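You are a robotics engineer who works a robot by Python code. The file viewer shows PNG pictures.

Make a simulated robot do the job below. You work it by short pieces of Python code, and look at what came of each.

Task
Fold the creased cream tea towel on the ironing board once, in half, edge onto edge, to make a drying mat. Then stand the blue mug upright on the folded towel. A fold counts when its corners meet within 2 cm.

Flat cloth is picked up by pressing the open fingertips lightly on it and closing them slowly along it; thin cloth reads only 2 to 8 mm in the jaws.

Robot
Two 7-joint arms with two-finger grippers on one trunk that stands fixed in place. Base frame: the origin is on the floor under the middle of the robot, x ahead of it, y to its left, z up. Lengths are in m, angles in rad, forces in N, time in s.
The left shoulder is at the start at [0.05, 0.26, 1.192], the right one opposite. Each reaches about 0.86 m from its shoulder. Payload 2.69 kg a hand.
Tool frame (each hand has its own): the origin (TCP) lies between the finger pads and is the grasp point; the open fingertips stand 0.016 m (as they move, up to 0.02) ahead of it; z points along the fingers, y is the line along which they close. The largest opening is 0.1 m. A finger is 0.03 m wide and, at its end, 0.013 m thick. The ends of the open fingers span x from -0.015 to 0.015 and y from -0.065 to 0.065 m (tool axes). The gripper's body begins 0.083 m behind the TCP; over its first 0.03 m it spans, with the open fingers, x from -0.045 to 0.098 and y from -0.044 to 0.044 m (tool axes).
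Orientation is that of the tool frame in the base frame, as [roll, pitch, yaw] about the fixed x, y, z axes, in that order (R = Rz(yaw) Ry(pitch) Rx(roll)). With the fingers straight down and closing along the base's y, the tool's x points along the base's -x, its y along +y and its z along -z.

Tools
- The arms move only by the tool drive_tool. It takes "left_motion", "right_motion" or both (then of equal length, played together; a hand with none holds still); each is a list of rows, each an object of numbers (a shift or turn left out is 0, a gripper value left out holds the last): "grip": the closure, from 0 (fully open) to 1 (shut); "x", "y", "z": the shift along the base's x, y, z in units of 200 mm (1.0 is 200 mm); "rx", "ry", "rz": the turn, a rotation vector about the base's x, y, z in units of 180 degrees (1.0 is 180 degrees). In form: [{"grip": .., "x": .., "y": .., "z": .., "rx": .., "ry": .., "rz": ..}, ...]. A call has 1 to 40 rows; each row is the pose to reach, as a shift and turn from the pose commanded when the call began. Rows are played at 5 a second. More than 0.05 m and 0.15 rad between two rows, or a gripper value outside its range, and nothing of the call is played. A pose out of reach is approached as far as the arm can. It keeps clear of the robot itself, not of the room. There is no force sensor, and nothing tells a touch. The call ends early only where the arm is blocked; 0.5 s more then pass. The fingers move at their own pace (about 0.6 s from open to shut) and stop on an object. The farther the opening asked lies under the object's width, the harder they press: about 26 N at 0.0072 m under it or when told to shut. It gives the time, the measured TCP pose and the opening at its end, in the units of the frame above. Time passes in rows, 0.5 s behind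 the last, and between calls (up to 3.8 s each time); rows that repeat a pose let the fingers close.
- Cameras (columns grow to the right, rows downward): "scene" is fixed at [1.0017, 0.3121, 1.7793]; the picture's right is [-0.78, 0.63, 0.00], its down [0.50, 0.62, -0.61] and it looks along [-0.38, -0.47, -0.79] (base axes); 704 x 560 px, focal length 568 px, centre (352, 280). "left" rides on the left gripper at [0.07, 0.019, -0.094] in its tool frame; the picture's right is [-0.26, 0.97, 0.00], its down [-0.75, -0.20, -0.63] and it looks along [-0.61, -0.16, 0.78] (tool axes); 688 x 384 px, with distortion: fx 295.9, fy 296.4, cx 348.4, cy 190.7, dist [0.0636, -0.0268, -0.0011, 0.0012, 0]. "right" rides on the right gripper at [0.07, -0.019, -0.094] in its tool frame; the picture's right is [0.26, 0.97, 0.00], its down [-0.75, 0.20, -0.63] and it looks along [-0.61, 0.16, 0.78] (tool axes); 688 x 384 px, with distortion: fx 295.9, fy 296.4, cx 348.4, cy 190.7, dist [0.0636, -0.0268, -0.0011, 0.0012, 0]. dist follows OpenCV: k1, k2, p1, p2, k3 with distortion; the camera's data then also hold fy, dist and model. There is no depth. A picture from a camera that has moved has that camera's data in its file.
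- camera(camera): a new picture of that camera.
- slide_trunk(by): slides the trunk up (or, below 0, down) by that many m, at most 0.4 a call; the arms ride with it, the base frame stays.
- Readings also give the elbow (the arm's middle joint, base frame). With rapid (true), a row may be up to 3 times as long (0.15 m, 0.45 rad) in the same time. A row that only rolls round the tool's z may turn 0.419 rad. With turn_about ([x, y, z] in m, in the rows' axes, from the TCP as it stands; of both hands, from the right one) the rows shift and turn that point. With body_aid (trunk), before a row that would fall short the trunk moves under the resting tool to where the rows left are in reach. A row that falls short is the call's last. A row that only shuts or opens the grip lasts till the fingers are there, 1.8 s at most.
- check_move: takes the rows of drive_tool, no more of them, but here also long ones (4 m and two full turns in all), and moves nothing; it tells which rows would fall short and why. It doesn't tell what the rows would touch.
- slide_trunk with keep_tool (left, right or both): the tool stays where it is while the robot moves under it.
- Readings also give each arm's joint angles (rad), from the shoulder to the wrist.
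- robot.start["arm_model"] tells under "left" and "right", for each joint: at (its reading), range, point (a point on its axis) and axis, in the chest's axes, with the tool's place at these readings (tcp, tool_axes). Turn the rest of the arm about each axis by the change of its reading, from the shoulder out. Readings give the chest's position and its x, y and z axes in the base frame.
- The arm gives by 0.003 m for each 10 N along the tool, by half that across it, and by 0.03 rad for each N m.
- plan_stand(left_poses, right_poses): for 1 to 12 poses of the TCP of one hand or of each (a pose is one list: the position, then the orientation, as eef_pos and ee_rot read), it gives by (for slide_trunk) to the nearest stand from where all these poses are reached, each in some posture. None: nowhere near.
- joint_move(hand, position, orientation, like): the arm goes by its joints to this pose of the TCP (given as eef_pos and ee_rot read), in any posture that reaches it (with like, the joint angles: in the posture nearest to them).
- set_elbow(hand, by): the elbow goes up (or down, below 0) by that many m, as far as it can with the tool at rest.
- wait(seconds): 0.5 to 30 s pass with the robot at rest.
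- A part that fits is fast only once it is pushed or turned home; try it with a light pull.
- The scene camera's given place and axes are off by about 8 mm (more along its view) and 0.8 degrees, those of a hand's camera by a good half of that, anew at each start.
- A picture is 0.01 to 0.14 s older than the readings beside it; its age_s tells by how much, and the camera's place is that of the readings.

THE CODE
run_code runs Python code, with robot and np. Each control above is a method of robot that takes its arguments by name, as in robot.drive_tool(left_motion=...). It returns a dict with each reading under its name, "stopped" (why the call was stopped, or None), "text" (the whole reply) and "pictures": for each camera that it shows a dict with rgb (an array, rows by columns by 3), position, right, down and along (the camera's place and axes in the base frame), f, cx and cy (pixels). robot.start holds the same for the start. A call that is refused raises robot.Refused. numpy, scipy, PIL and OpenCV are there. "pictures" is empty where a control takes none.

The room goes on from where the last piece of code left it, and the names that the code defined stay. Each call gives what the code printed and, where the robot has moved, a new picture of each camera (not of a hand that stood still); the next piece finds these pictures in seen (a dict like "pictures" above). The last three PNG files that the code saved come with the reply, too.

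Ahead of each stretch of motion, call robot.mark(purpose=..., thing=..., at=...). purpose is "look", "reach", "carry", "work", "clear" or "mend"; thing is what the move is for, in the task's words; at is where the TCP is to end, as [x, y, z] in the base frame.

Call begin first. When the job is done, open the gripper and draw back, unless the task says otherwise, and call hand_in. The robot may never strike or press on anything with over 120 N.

Request:
begin()

```text
The code runs in /workdir/runs/start0.
clock: 0.0
left_eef_pos: [0.3736, -0.047, 1.1766]
left_ee_rot: [-3.141, 0.002, 3.14]
left_width: 0.0997
left_joint angles: [1.965, 0.082, -1.419, 1.585, -1.169, 1.737, -1.574]
left_elbow: [0.3534, 0.2665, 1.324]
right_eef_pos: [0.3244, -0.3529, 1.1937]
right_ee_rot: [3.141, -0.001, -3.141]
right_width: 0.1
right_joint angles: [-0.047, 2.051, 0.522, 2.103, -0.922, 1.681, -2.429]
right_elbow: [0.0756, -0.5487, 1.3542]
trunk travel left (down, up): [-0.25, 0.073]
chest position: [-0.0001, 0.0007, 1.1926]
chest axes: [[1.0, 0.0, 0.0], [0.0, 1.0, 0.0], [0.0, 0.0, 1.0]]
at 0 s; pictures: scene, right, left
```

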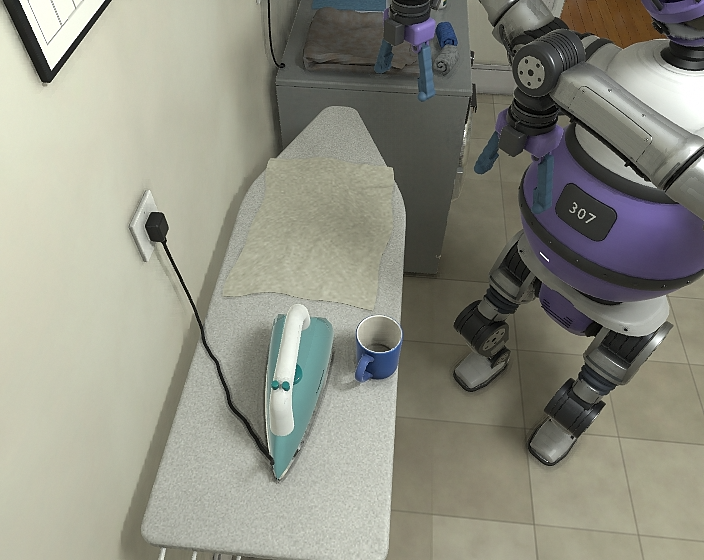

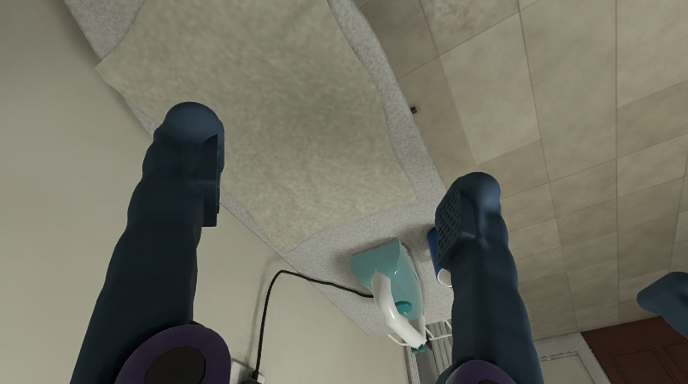

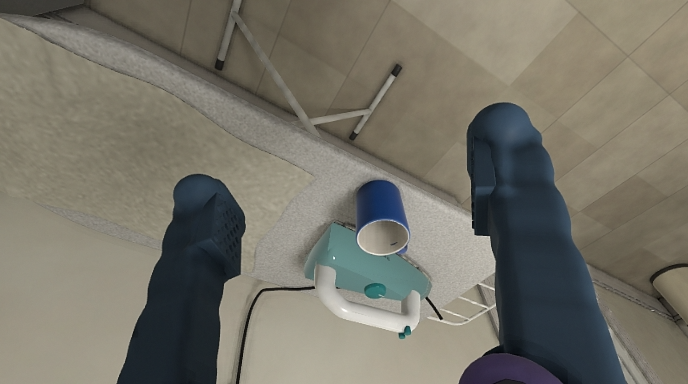

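```python
import numpy as np, cv2
from PIL import Image
print(robot.start.keys())
for k,v in robot.start.items():
    if k not in('pictures',): print(k, v)
for k,p in robot.start['pictures'].items():
    print(k,{a:b for a,b in p.items() if a!='rgb'})
P=robot.start['pictures']
Image.fromarray(P['scene']['rgb']).crop((190,90,450,400)).resize((1040,1240),Image.LANCZOS).save('s.png')
Image.fromarray(P['right']['rgb']).resize((1376,768),Image.LANCZOS).save('r.png')
Image.fromarray(P['left']['rgb']).resize((1376,768),Image.LANCZOS).save('l.png')
```

```text
dict_keys(['stopped', 'text', 'clock', 'left_eef_pos', 'left_ee_rot', 'left_width', 'left_joint angles', 'left_elbow', 'right_eef_pos', 'right_ee_rot', 'right_width', 'right_joint angles', 'right_elbow', 'trunk travel left (down, up)', 'chest position', 'chest axes', 'pictures', 'arm_model'])
stopped None
text clock: 0.0
left_eef_pos: [0.3736, -0.047, 1.1766]
left_ee_rot: [-3.141, 0.002, 3.14]
left_width: 0.0997
left_joint angles: [1.965, 0.082, -1.419, 1.585, -1.169, 1.737, -1.574]
left_elbow: [0.3534, 0.2665, 1.324]
right_eef_pos: [0.3244, -0.3529, 1.1937]
right_ee_rot: [3.141, -0.001, -3.141]
right_width: 0.1
right_joint angles: [-0.047, 2.051, 0.522, 2.103, -0.922, 1.681, -2.429]
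right_elbow: [0.0756, -0.5487, 1.3542]
trunk travel left (down, up): [-0.25, 0.073]
chest position: [-0.0001, 0.0007, 1.1926]
chest axes: [[1.0, 0.0, 0.0], [0.0, 1.0, 0.0], [0.0, 0.0, 1.0]]
clock 0.0
left_eef_pos [0.3736, -0.047, 1.1766]
left_ee_rot [-3.141, 0.002, 3.14]
left_width 0.0997
left_joint angles [1.965, 0.082, -1.419, 1.585, -1.169, 1.737, -1.574]
left_elbow [0.3534, 0.2665, 1.324]
right_eef_pos [0.3244, -0.3529, 1.1937]
right_ee_rot [3.141, -0.001, -3.141]
right_width 0.1
right_joint angles [-0.047, 2.051, 0.522, 2.103, -0.922, 1.681, -2.429]
right_elbow [0.0756, -0.5487, 1.3542]
trunk travel left (down, up) [-0.25, 0.073]
chest position [-0.0001, 0.0007, 1.1926]
chest axes [[1.0, 0.0, 0.0], [0.0, 1.0, 0.0], [0.0, 0.0, 1.0]]
arm_model {'left': {'at': [1.96524, 0.08186, -1.41895, 1.58458, -1.16937, 1.73695, -1.57499], 'range': [[-1.15192, 2.96706], [-0.40143, 2.56563], [-2.56563, 2.56563], [0.03491, 2.51327], [-2.86234, 2.86234], [-2.00713, 2.00713], [-3.00197, 3.00197]], 'point': [[0.05, 0.1914, 0.0], [0.05, 0.26, 0.0], [0.1411, 0.2681, 0.0379], [0.354, 0.2673, 0.1298], [0.3728, 0.1677, 0.1545], [0.3736, -0.0469, 0.1905], [0.3736, -0.0469, 0.1355]], 'axis': [[0.0, -1.0, 0.0], [-0.3844, 0.0, 0.9232], [-0.9201, -0.0818, -0.3831], [0.3914, -0.1508, -0.9078], [-0.0038, 0.9862, -0.1655], [1.0, 0.0039, 0.0001], [-0.0001, 0.0, 1.0]], 'slides': [False, False, False, False, False, False, False], 'tcp': [0.3736, -0.0469, -0.0145], 'tool_axes': [[-1.0, 0.0003, -0.0001], [0.0003, 1.0, 0.0], [0.0001, 0.0, -1.0]]}, 'right': {'at': [-0.04782, 2.05146, 0.5215, 2.10347, -0.92153, 1.68075, -2.4302], 'range': [[-1.15192, 2.96706], [-0.40143, 2.56563], [-2.56563, 2.56563], [0.03491, 2.51327], [-2.86234, 2.86234], [-2.00713, 2.00713], [-3.00197, 3.00197]], 'point': [[0.05, -0.1914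, 0.0], [0.05, -0.26, 0.0], [0.0522, -0.3478, 0.0457], [0.0751, -0.548, 0.1604], [0.1616, -0.4945, 0.1837], [0.3254, -0.3533, 0.2076], [0.3254, -0.3533, 0.1526]], 'axis': [[0.0, -1.0, 0.0], [-0.9989, 0.0, 0.0479], [0.0221, -0.8867, 0.4619], [-0.4608, 0.401, 0.7918], [0.7531, 0.6487, 0.1097], [-0.6526, 0.7577, 0.0], [0.0, 0.0001, -1.0]], 'slides': [False, False, False, False, False, False, False], 'tcp': [0.3254, -0.3533, 0.0026], 'tool_axes': [[-1.0, 0.0004, 0.0], [0.0004, 1.0, 0.0001], [0.0, 0.0001, -1.0]]}}
scene {'position': array([1.0017, 0.3121, 1.7793]), 'right': array([-0.7752,  0.6317,  0.    ]), 'down': array([ 0.5018,  0.6159, -0.6073]), 'along': array([-0.3836, -0.4708, -0.7945]), 'f': 568.4, 'cx': 352.0, 'cy': 280.0, 'age_s': 0.102}
right {'position': array([ 0.2557, -0.3734,  1.2874]), 'right': array([-2.577e-01,  9.663e-01, -1.000e-04]), 'down': array([0.7493, 0.1999, 0.6313]), 'along': array([ 0.61  ,  0.1626, -0.7755]), 'f': 295.9, 'cx': 348.4, 'cy': 190.7, 'fy': 296.4, 'dist': array([ 0.0636, -0.0268, -0.0011,  0.0012,  0.    ]), 'model': 'radial', 'age_s': 0.088}
left {'position': array([ 0.3047, -0.0275,  1.2709]), 'right': array([ 2.583e-01,  9.661e-01, -6.000e-04]), 'down': array([ 0.7509, -0.2003,  0.6294]), 'along': array([ 0.6078, -0.163 , -0.7771]), 'f': 295.9, 'cx': 348.4, 'cy': 190.7, 'fy': 296.4, 'dist': array([ 0.0636, -0.0268, -0.0011,  0.0012,  0.    ]), 'model': 'radial', 'age_s': 0.107}
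at 0 s; pictures: s.png, r.png, l.png
```

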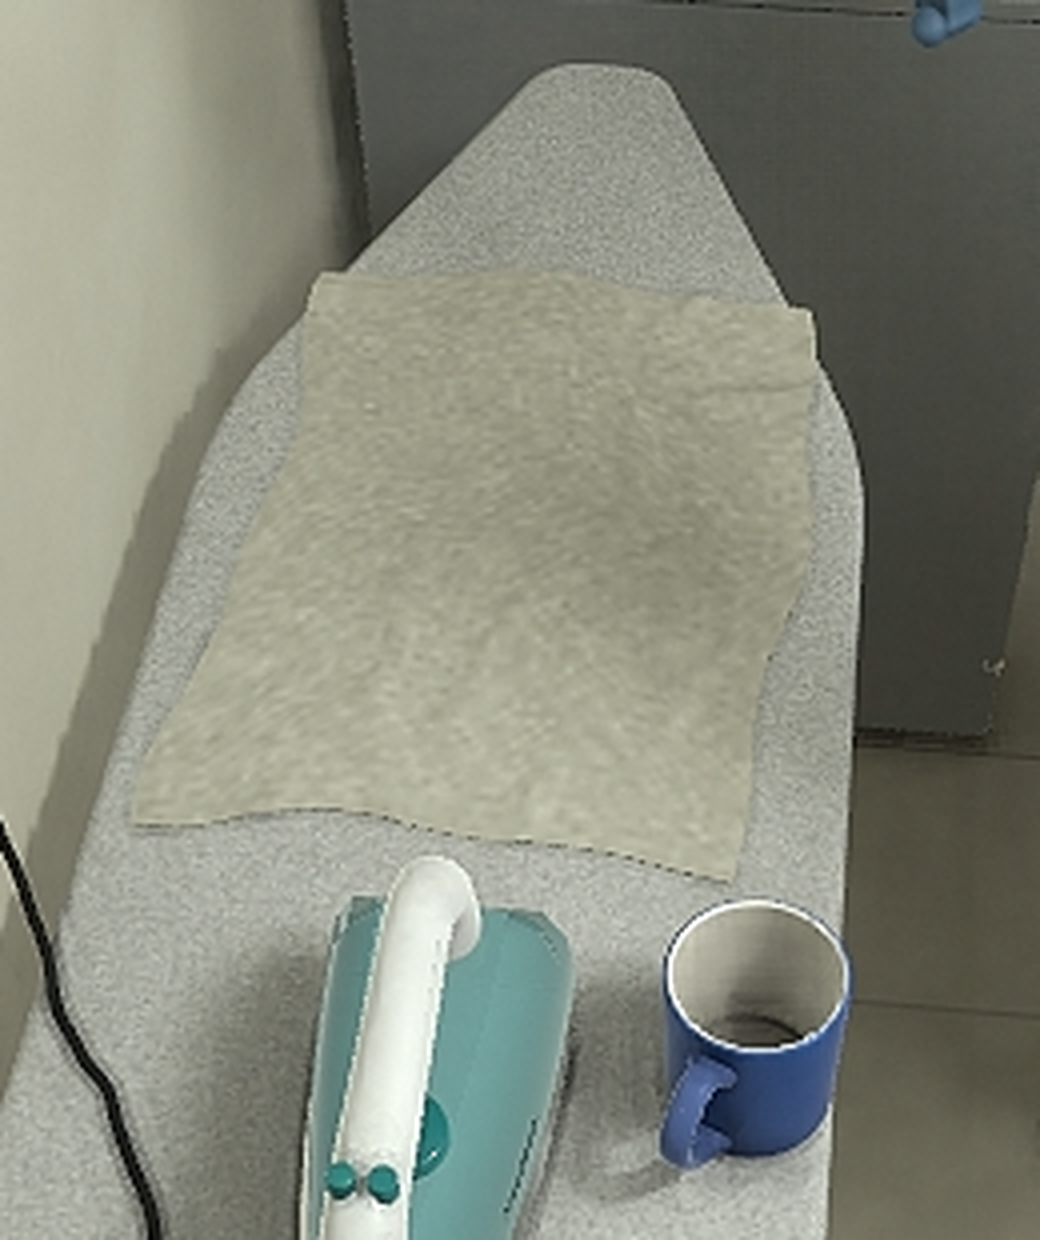

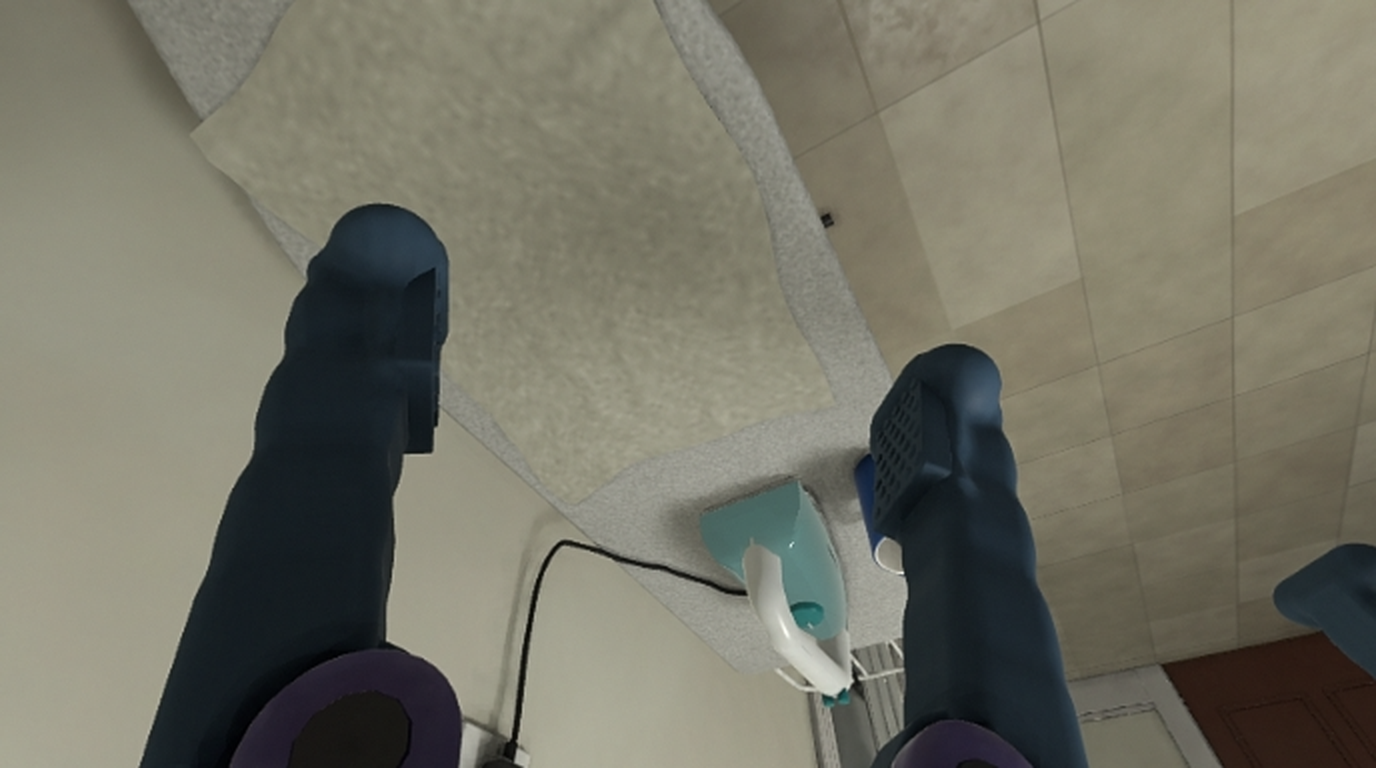

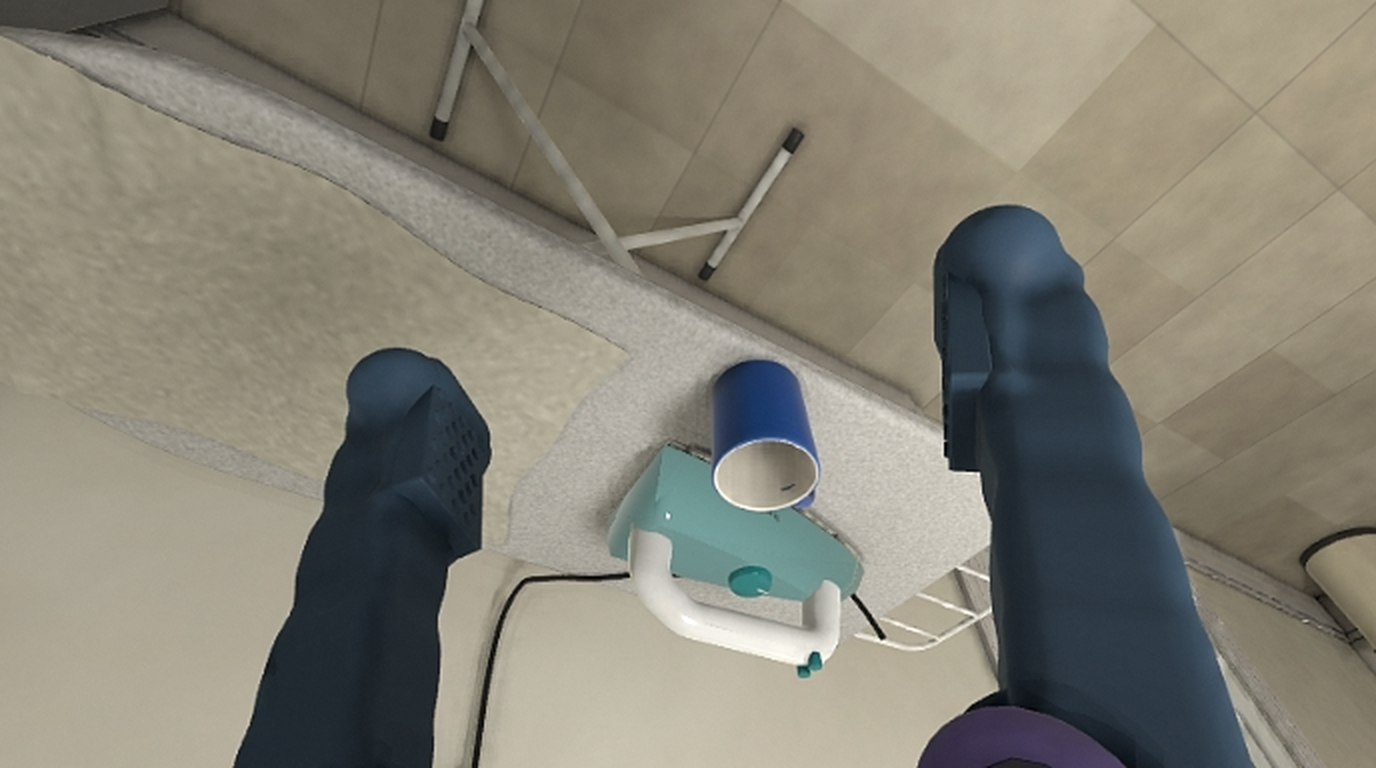

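```python
def ray(p,uv):
    u,v=uv
    if 'dist' in p:
        K=np.array([[p['f'],0,p['cx']],[0,p['fy'],p['cy']],[0,0,1]])
        x,y=cv2.undistortPoints(np.array([[[u,v]]],float),K,np.array(p['dist']))[0,0]
    else:
        x=(u-p['cx'])/p['f']; y=(v-p['cy'])/p['f']
    d=np.array(p['along'])+x*np.array(p['right'])+y*np.array(p['down'])
    return np.array(p['position']),d/np.linalg.norm(d)
def tri(*obs):
    A=np.zeros((3,3));b=np.zeros(3);rs=[]
    for p,uv in obs:
        o,d=ray(p,uv);M=np.eye(3)-np.outer(d,d);A+=M;b+=M@o;rs.append((o,M))
    X=np.linalg.solve(A,b)
    return X,[round(float(np.linalg.norm(M@(X-o))),4) for o,M in rs]
def onz(p,uv,z):
    o,d=ray(p,uv);return o+d*(z-o[2])/d[2]
def proj(p,X):
    X=np.atleast_2d(np.array(X,float))-np.array(p['position'])
    c=np.stack([X@np.array(p['right']),X@np.array(p['down']),X@np.array(p['along'])],1)
    K=np.array([[p['f'],0,p['cx']],[0,p.get('fy',p['f']),p['cy']],[0,0,1]])
    return cv2.projectPoints(c,np.zeros(3),np.zeros(3),K,np.array(p.get('dist',np.zeros(5)),float))[0][:,0]
np.set_printoptions(precision=4,suppress=True)
S,R_,L_=P['scene'],P['right'],P['left']
print('A',tri((S,(223.25,295.5)),(R_,(287.5,251.5)),(L_,(253.5,271.5))))
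print('B',tri((S,(373.25,310)),(R_,(417,201)),(L_,(315,176))))
print('B hands',tri((R_,(417,201)),(L_,(315,176))))
print('A hands',tri((R_,(287.5,251.5)),(L_,(253.5,271.5))))
print('D',tri((S,(270,158)),(R_,(95.5,65))))
print('mug rim',tri((S,(379.3,334)),(L_,(383,237))))
def crop(p,box,k,name):
    Image.fromarray(p['rgb']).crop(box).resize(((box[2]-box[0])*k,(box[3]-box[1])*k),Image.BICUBIC).save(name)
crop(R_,(260,160,480,360),5,'r.png');crop(L_,(230,150,450,350),5,'l.png');crop(S,(210,270,420,490),5,'s.png')
```

```text
A (array([ 0.7831, -0.3679,  0.8685]), [0.0077, 0.0022, 0.0056])
B (array([ 0.5755, -0.1533,  0.8659]), [0.0066, 0.0023, 0.0052])
B hands (array([ 0.5728, -0.1571,  0.8719]), [0.0006, 0.0006])
A hands (array([ 0.7799, -0.37  ,  0.8736]), [0.0012, 0.0012])
D (array([ 0.4701, -0.6689,  0.8503]), [0.0072, 0.0072])
mug rim (array([ 0.6444, -0.0595,  0.9627]), [0.0052, 0.0052])
at 0 s; pictures: r.png, l.png, s.png
```

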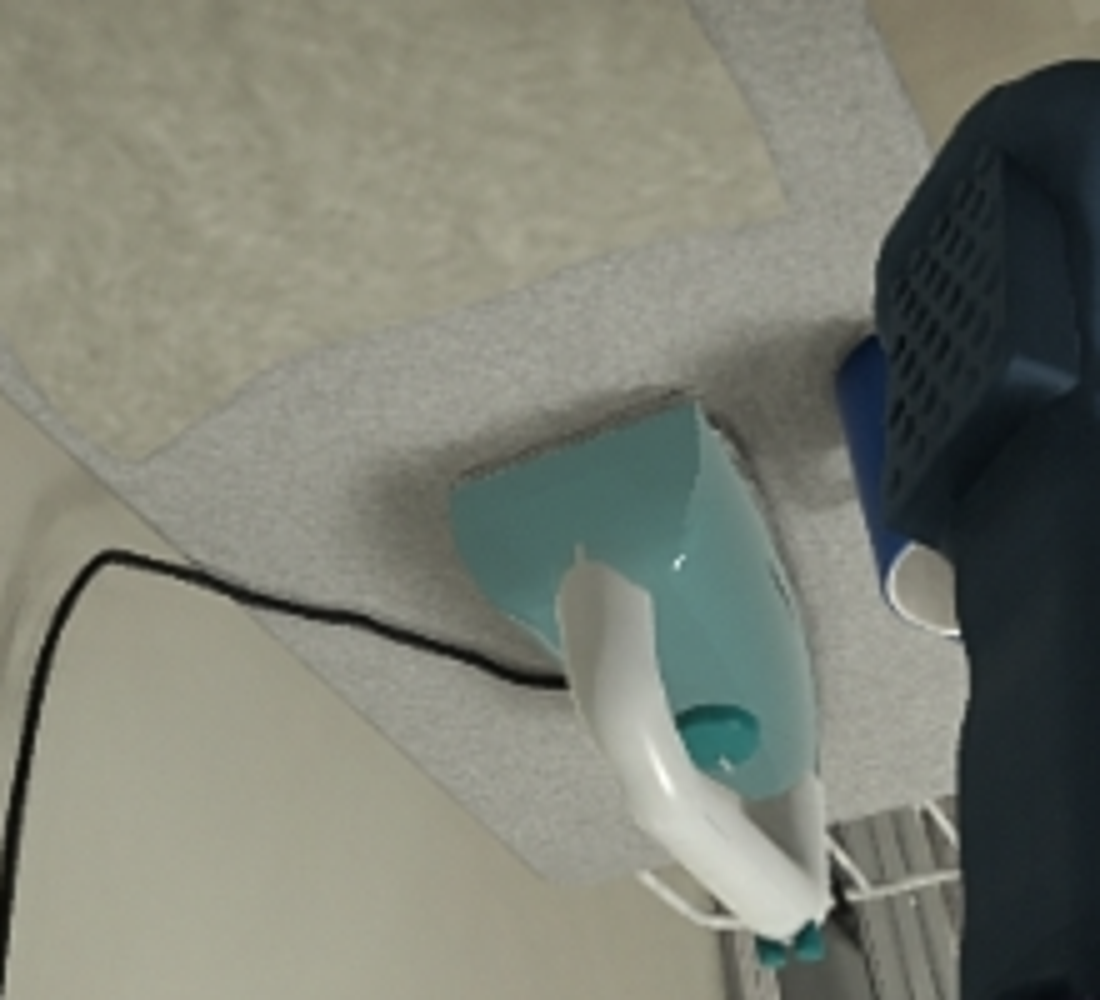

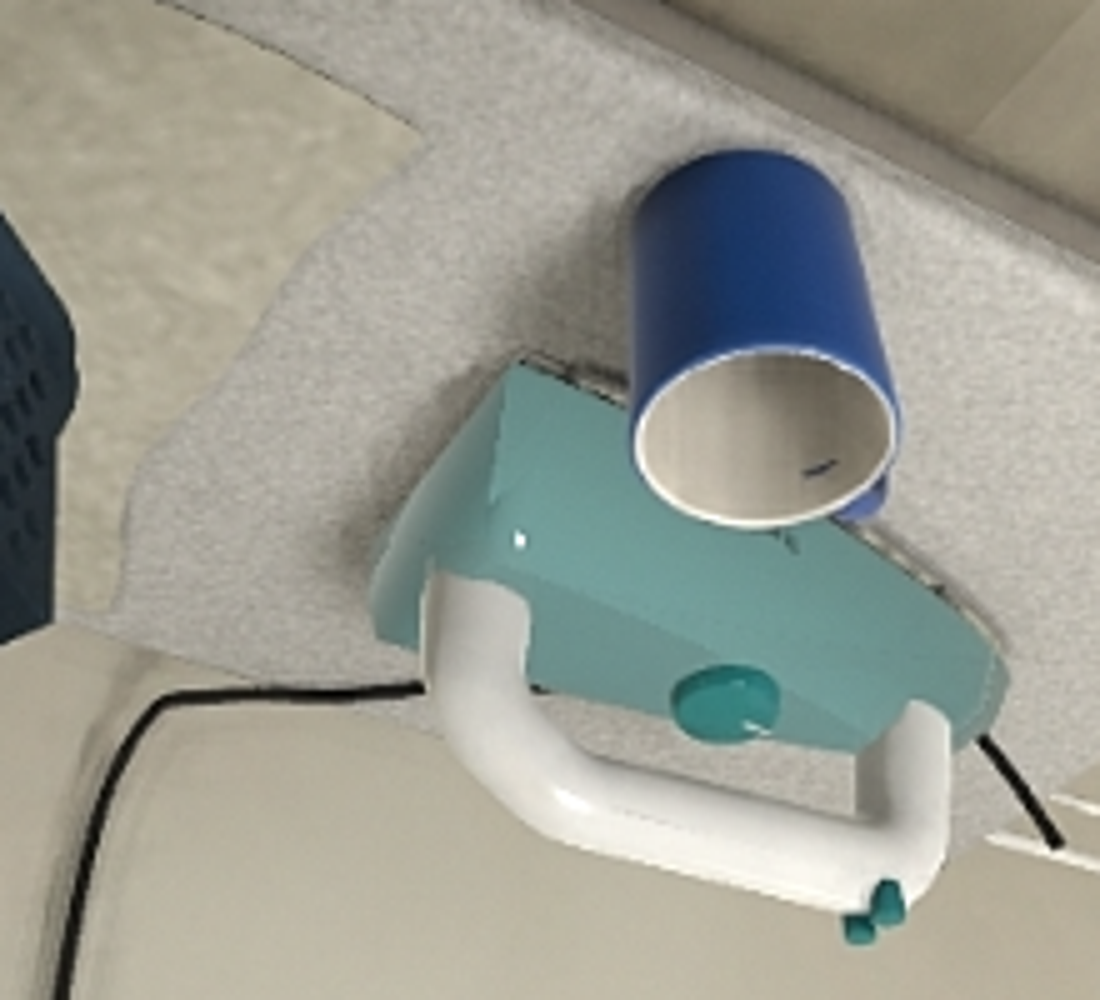

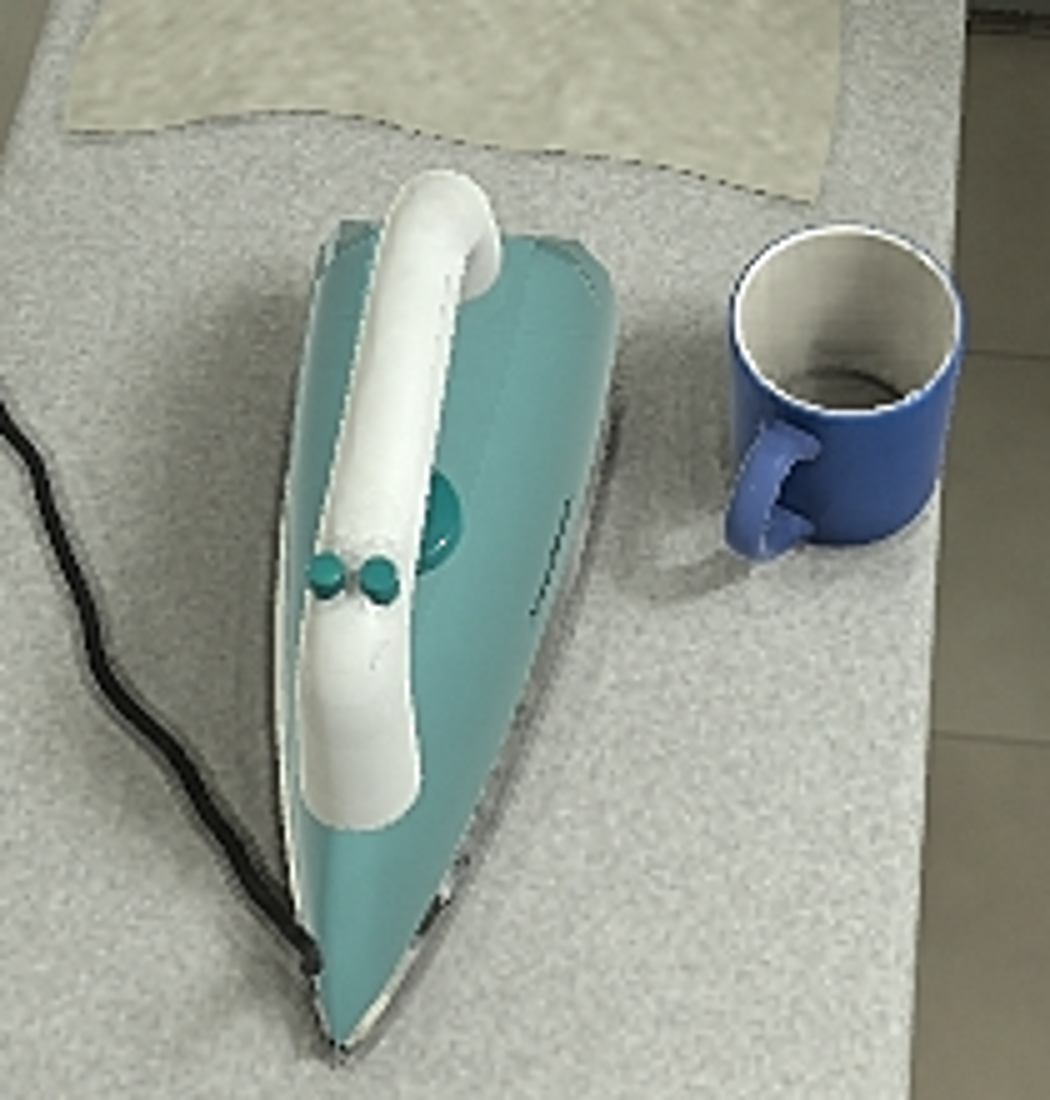

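```python
from scipy.spatial.transform import Rotation as Rot
def ortho(p,z,x0=0.1,x1=1.05,y0=-0.85,y1=0.25,res=0.001,grid=True):
    # picture: up = +x, left = +y
    xs=np.arange(x1,x0,-res);ys=np.arange(y1,y0,-res)
    X,Y=np.meshgrid(xs,ys,indexing='ij')
    pts=np.stack([X.ravel(),Y.ravel(),np.full(X.size,z)],1)-np.array(p['position'])
    c=np.stack([pts@np.array(p['right']),pts@np.array(p['down']),pts@np.array(p['along'])],1)
    x=c[:,0]/c[:,2];y=c[:,1]/c[:,2];r2=x*x+y*y
    bad=(c[:,2]<0.01)|(r2>2.2)
    if 'dist' in p:
        k1,k2,p1,p2,k3=p['dist'];f=1+k1*r2+k2*r2*r2
        x,y=x*f+2*p1*x*y+p2*(r2+2*x*x),y*f+p1*(r2+2*y*y)+2*p2*x*y
    u=x*p['f']+p['cx'];v=y*p.get('fy',p['f'])+p['cy'];u[bad]=-100
    im=cv2.remap(p['rgb'],u.reshape(X.shape).astype(np.float32),v.reshape(X.shape).astype(np.float32),cv2.INTER_CUBIC)
    if grid:
        g=0.1 if res>=0.0008 else 0.05
        for gx in np.arange(np.ceil(x0/g)*g,x1,g):
            for gy in np.arange(np.ceil(y0/g)*g,y1,g):
                q=(int(round((y1-gy)/res)),int(round((x1-gx)/res)))
                cv2.drawMarker(im,q,(255,0,0),cv2.MARKER_CROSS,7,1)
            cv2.putText(im,'%.2f'%gx,(2,int((x1-gx)/res)),0,0.45,(255,255,0),1)
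        for gy in np.arange(np.ceil(y0/g)*g,y1,g):
            cv2.putText(im,'%.2f'%gy,(int((y1-gy)/res)-15,12),0,0.45,(255,255,0),1)
    return im
for n,p in(('s',S),('r',R_)):
    Image.fromarray(ortho(p,0.872)).save(n+'.png')
im=cv2.resize(S['rgb'][0:240,350:590],None,fx=5,fy=5,interpolation=cv2.INTER_CUBIC)
for h in('left','right'):
    T=np.array(robot.start[h+'_eef_pos']);Rm=Rot.from_euler('xyz',robot.start[h+'_ee_rot']).as_matrix()
    for s in(-1,1):
        q=proj(S,T+Rm@np.array([0,s*0.0565,0.016]))[0];print(h,s,q)
        cv2.drawMarker(im,(int((q[0]-350+.5)*5),int((q[1]+.5)*5)),(255,0,0),cv2.MARKER_CROSS,15,1)
Image.fromarray(im).save('l.png')
```

```text
left -1 [489.4259 160.297 ]
left 1 [544.0664 198.3143]
right -1 [388.5385  59.0432]
right 1 [430.079   86.1414]
at 0 s; pictures: s.png, r.png, l.png
```

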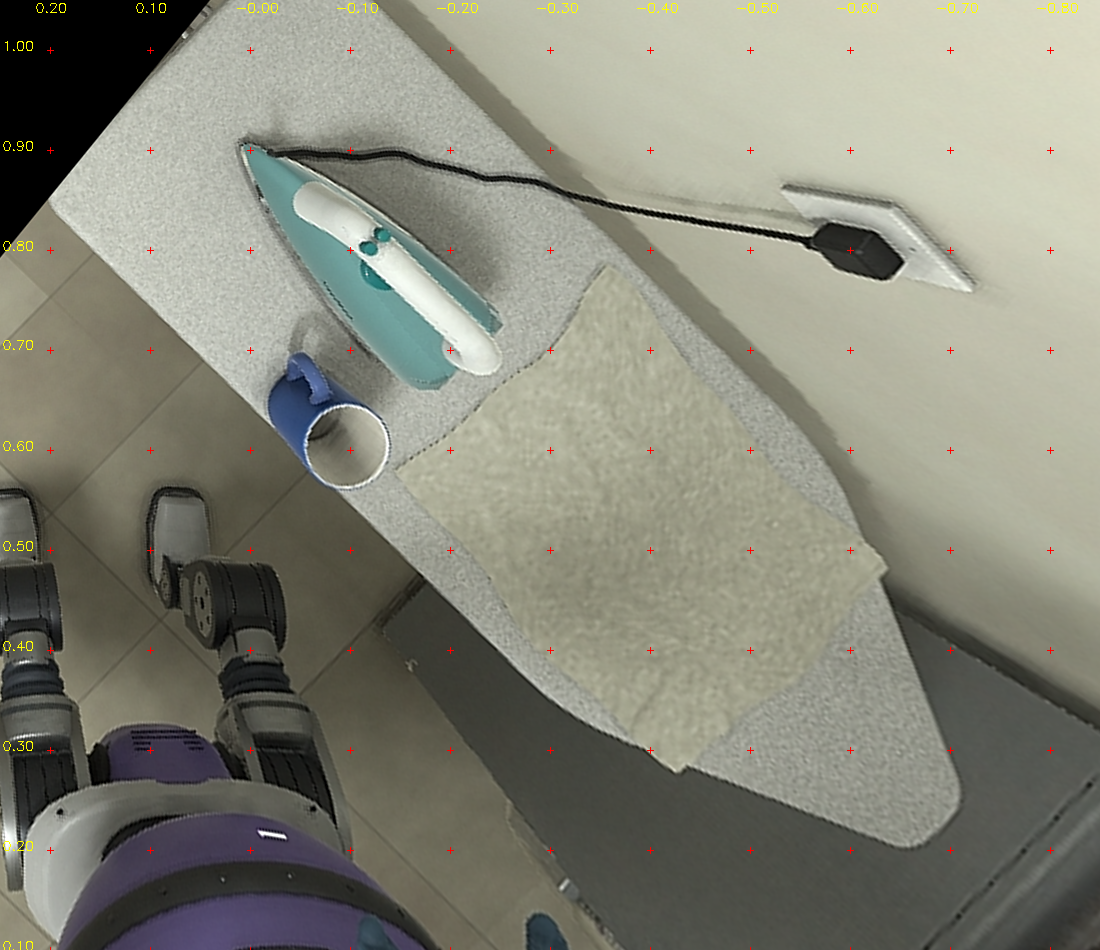

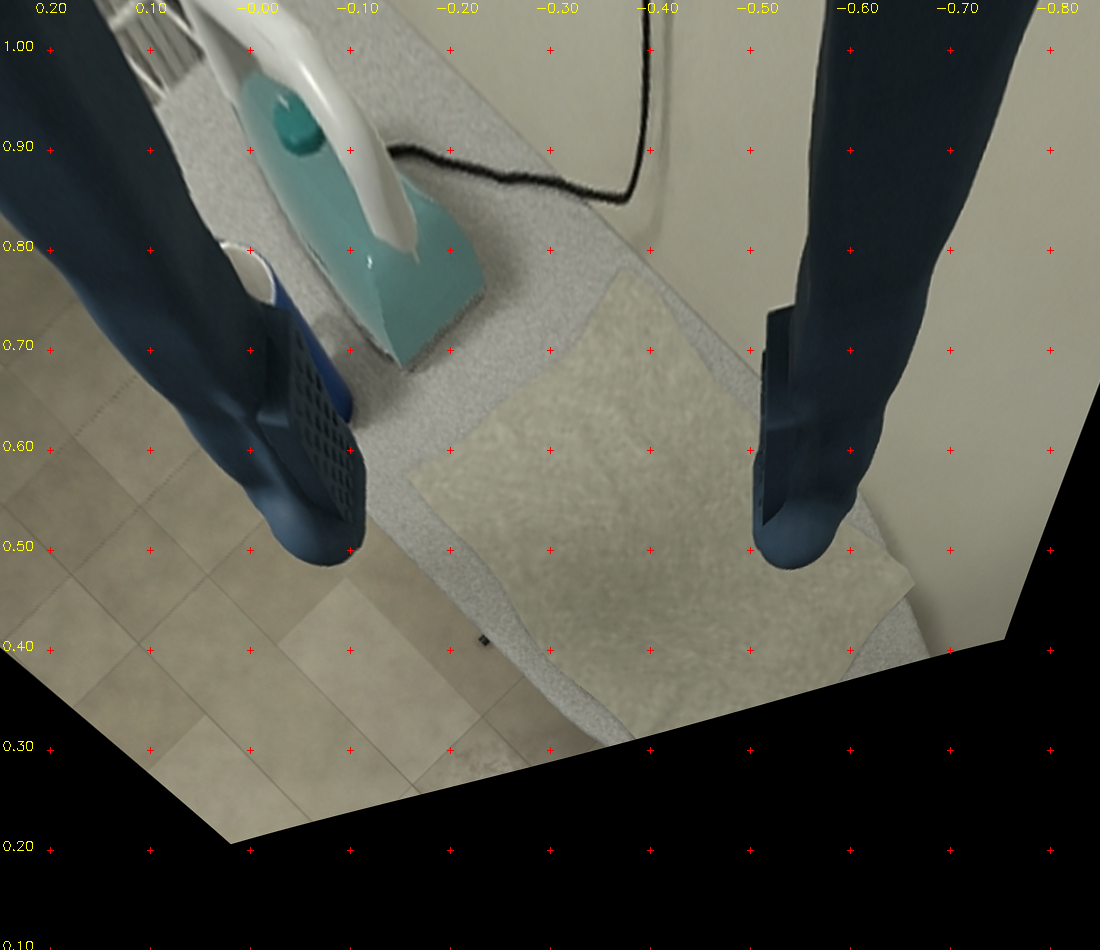

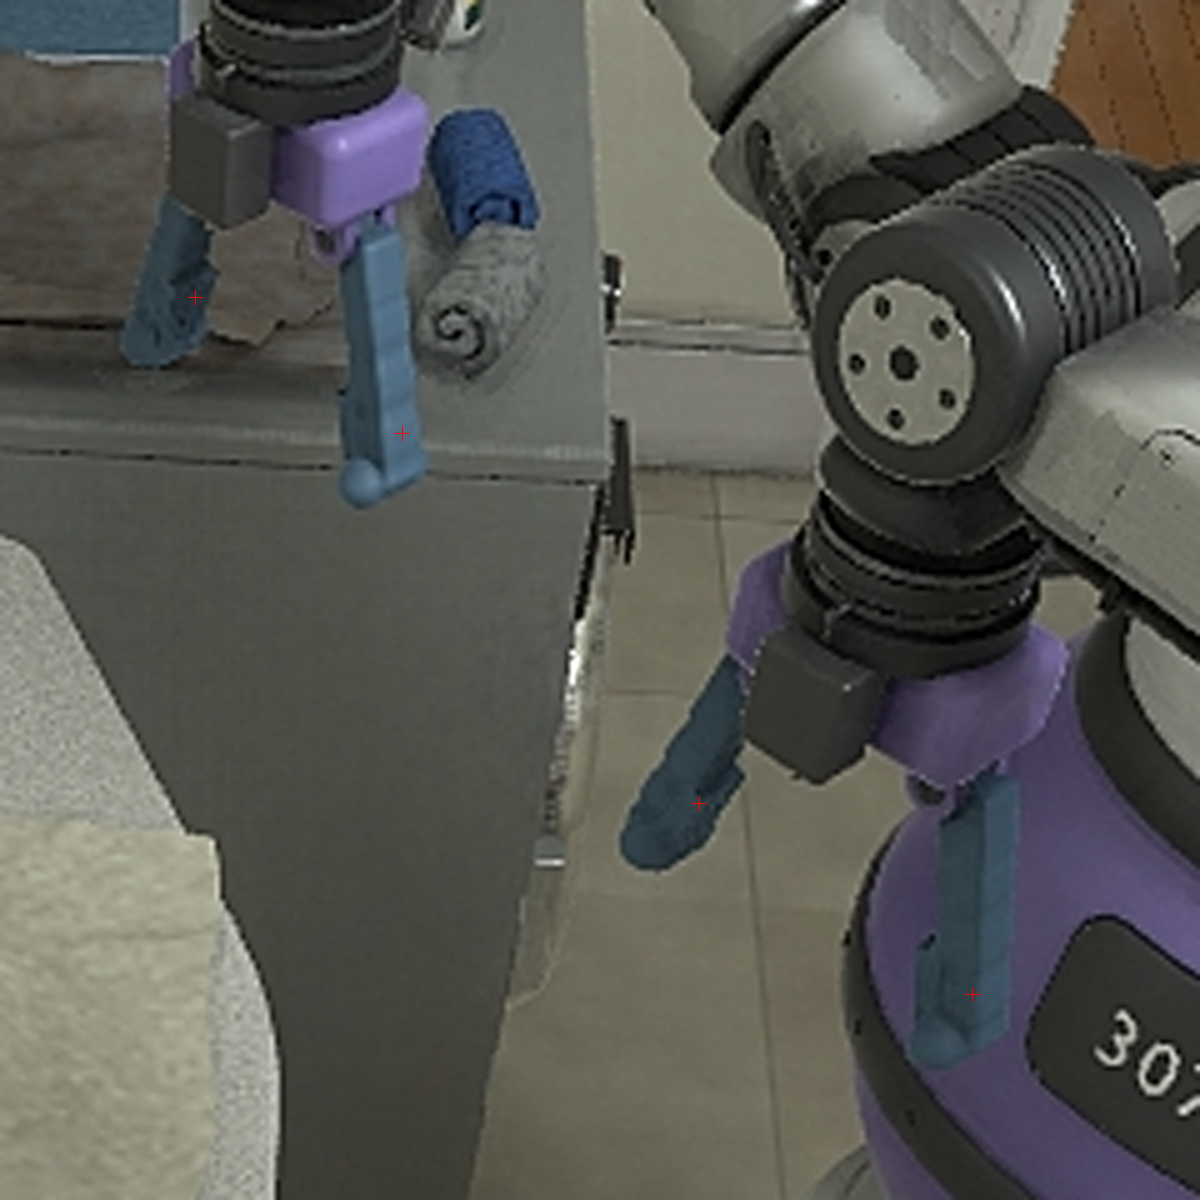

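```python
ims=[ortho(p,0.0,x0=-0.1,x1=1.1,y0=-0.7,y1=0.7,res=0.0015) for p in (S,R_,L_)]
for n,im in zip('srl',ims): Image.fromarray(im).save(n+'.png')
print(robot.plan_stand(left_poses=[[0.30,-0.43,0.89,3.14,0,3.14]]) )
```

```text
{'stopped': None, 'text': 'by: None', 'by': None, 'pictures': {}}
at 0 s; pictures: scene, s.png, r.png, l.png
```

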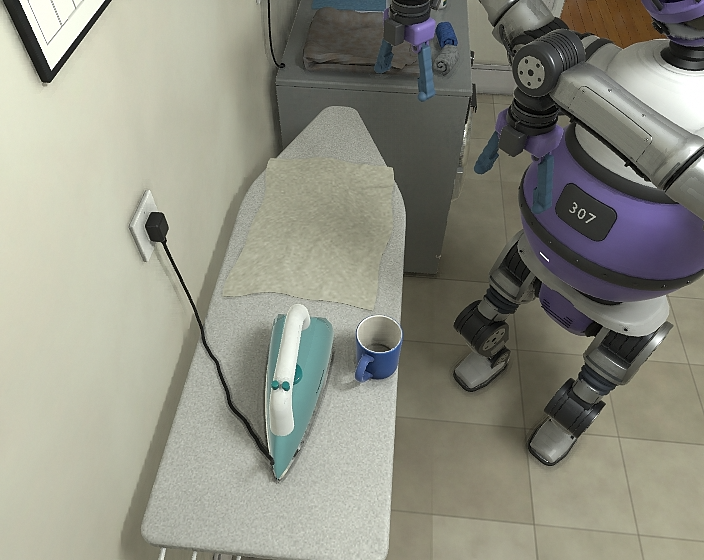

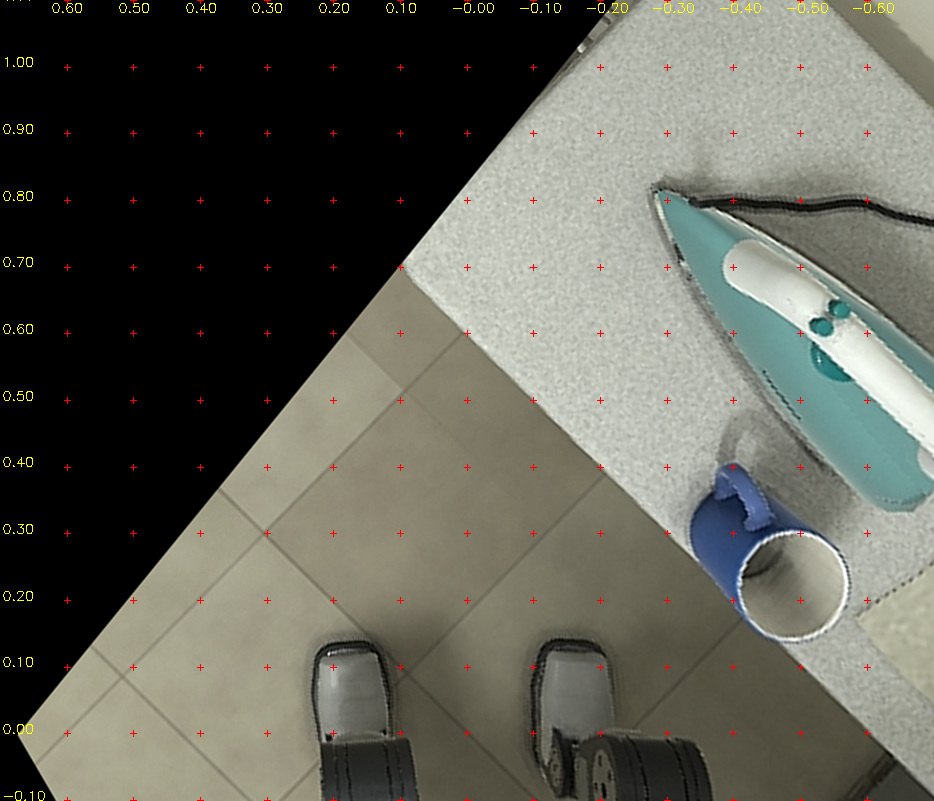

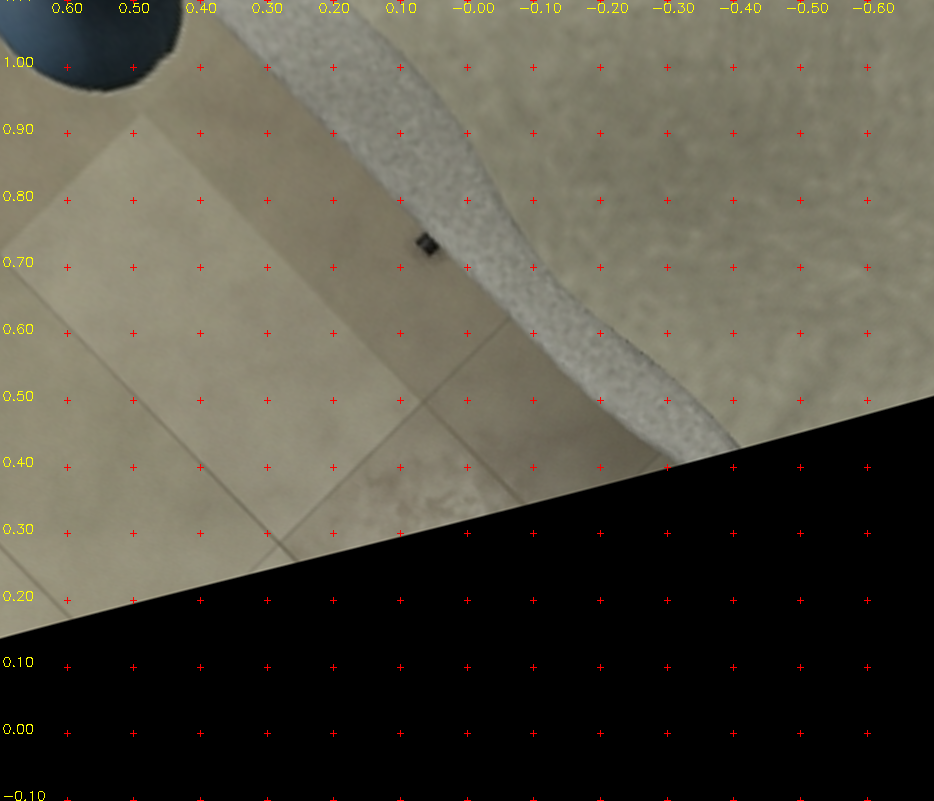

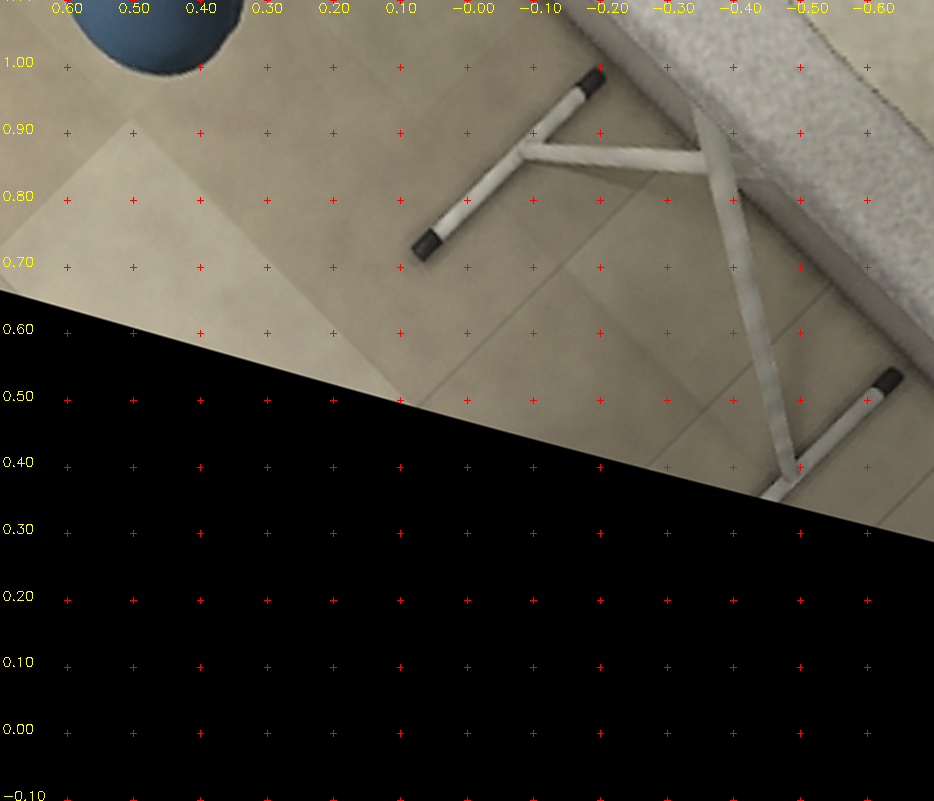

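```python
from scipy.optimize import least_squares
def fl(p,px): return proj(p,[1.1-px[1]*0.0015,0.7-px[0]*0.0015,0])[0]
def corr(p,d):
    # d: shift(3) and turn(3) in the camera's own axes
    M=np.stack([p['right'],p['down'],p['along']],1)
    U,_,Vt=np.linalg.svd(M);M=U@Vt
    M2=M@Rot.from_rotvec(d[3:]).as_matrix()
    q=dict(p);q['position']=np.array(p['position'])+M@d[:3];q['right'],q['down'],q['along']=M2.T
    return q
def cz(box,k,px): return np.array([box[0]+px[0]/k-.5,box[1]+px[1]/k-.5])
sb=(210,270);rb=(260,160);lb=(230,150)
feat={ # name:(z spec,[(cam,pic,uv,sigma)])
 'f1':(0.0,[('s',S,fl(S,(402,388)),1),('r',R_,fl(R_,(425,402)),.7)]),
 'f2':(0.0,[('s',S,fl(S,(265,535)),.7),('r',R_,fl(R_,(280,543)),.7)]),
 'f3':(0.0,[('l',L_,fl(L_,(133,120)),.7),('r',R_,fl(R_,(141,114)),.7)]),
 'A':('b',[('s',S,cz(sb,5,(62,131)),.7),('r',R_,cz(rb,5,(137,466)),1),('l',L_,cz(lb,5,(113,608)),1)]),
 'B':('b',[('s',S,cz(sb,5,(817,203)),.7),('r',R_,cz(rb,5,(787,212)),1),('l',L_,cz(lb,5,(425,133)),.7)]),
 'D':(None,[('s',S,cz((190,90),4,(319,272)),.7),('r',R_,cz((0,0),2,(190,130)),.7)]),
 'rim':(None,[('s',S,cz(sb,5,(847,319)),.7),('l',L_,cz(lb,5,(765,436)),1)]),
 'b1':(None,[('s',S,cz(sb,5,(379,576)),.7),('l',L_,cz(lb,5,(887,886)),1),('r',R_,cz(rb,5,(809,950)),1)]),
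 'b2':(None,[('s',S,cz(sb,5,(326,571)),.7),('l',L_,cz(lb,5,(859,936)),1),('r',R_,cz(rb,5,(770,957)),1)]),
}
tips=[]
for (h,s),px in {('right',-1):(163,352),('right',1):(385,486),('left',-1):(662,852),('left',1):(958,1050)}.items():
    T=np.array(robot.start[h+'_eef_pos']);Rm=Rot.from_euler('xyz',robot.start[h+'_ee_rot']).as_matrix()
    tips.append((T+Rm@np.array([0,s*0.058,0.011]),cz((350,0),5,px)))
def bundle():
    names=list(feat)
    X0=[tri(*[(o[1],o[2]) for o in feat[n][1]])[0] for n in names]
    def res(x):
        D={'s':x[0:6],'r':x[6:12],'l':x[12:18]};zb=x[18];r=[]
        r+=list(x[0:3]/np.array([.006,.006,.012]))+list(x[3:6]/.012)
        for k in 'rl': r+=list(D[k][:3]/.003)+list(D[k][3:]/.006)
        for i,n in enumerate(names):
            X=x[19+3*i:22+3*i];zs,obs=feat[n]
            if zs=='b': r.append((X[2]-zb)/.001)
            elif zs is not None: r.append((X[2]-zs)/.001)
            for c,p,uv,sg in obs: r+=list((proj(corr(p,D[c]),X)[0]-uv)/sg)
        for X,uv in tips: r+=list((proj(corr(S,D['s']),X)[0]-uv)/1.5)
        return np.array(r)
    o=least_squares(res,np.r_[np.zeros(18),.872,np.ravel(X0)],loss='soft_l1')
    x=o.x;cov=np.linalg.inv(o.jac.T@o.jac)
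    print('cost',o.cost,'n',len(o.fun),'zb',x[18],'+-',cov[18,18]**.5)
    print(x[:18].reshape(3,6))
    for i,n in enumerate(names[:14]): print(n,x[19+3*i:22+3*i])
    return {'s':x[0:6],'r':x[6:12],'l':x[12:18]},x[18]
DC,zb=bundle()
for n,p in(('s',S),('r',R_),('l',L_)):
    Image.fromarray(ortho(corr(p,DC[n]),zb,x0=.2,x1=.85,y0=-.75,y1=0.02,res=.0007)).save(n+'.png')
```

```text
cost 13.943154882119627 n 75 zb 0.8858541472339889 +- 0.0029284951081901553
[[-0.     -0.0072  0.0021  0.0149  0.0066  0.0074]
 [ 0.0023  0.0002 -0.007   0.0011  0.0065 -0.0055]
 [-0.0011  0.0001 -0.0018  0.0003 -0.001   0.0001]]
f1 [ 0.4889  0.0724 -0.0002]
f2 [0.2723 0.2848 0.0002]
f3 [0.9185 0.4995 0.    ]
A [ 0.7672 -0.367   0.886 ]
B [ 0.5619 -0.1547  0.8857]
D [ 0.4567 -0.6556  0.8836]
rim [ 0.6297 -0.0643  0.9777]
b1 [ 0.8171 -0.0638  1.0229]
b2 [ 0.8291 -0.0749  1.0255]
at 0 s; pictures: s.png, r.png, l.png
```

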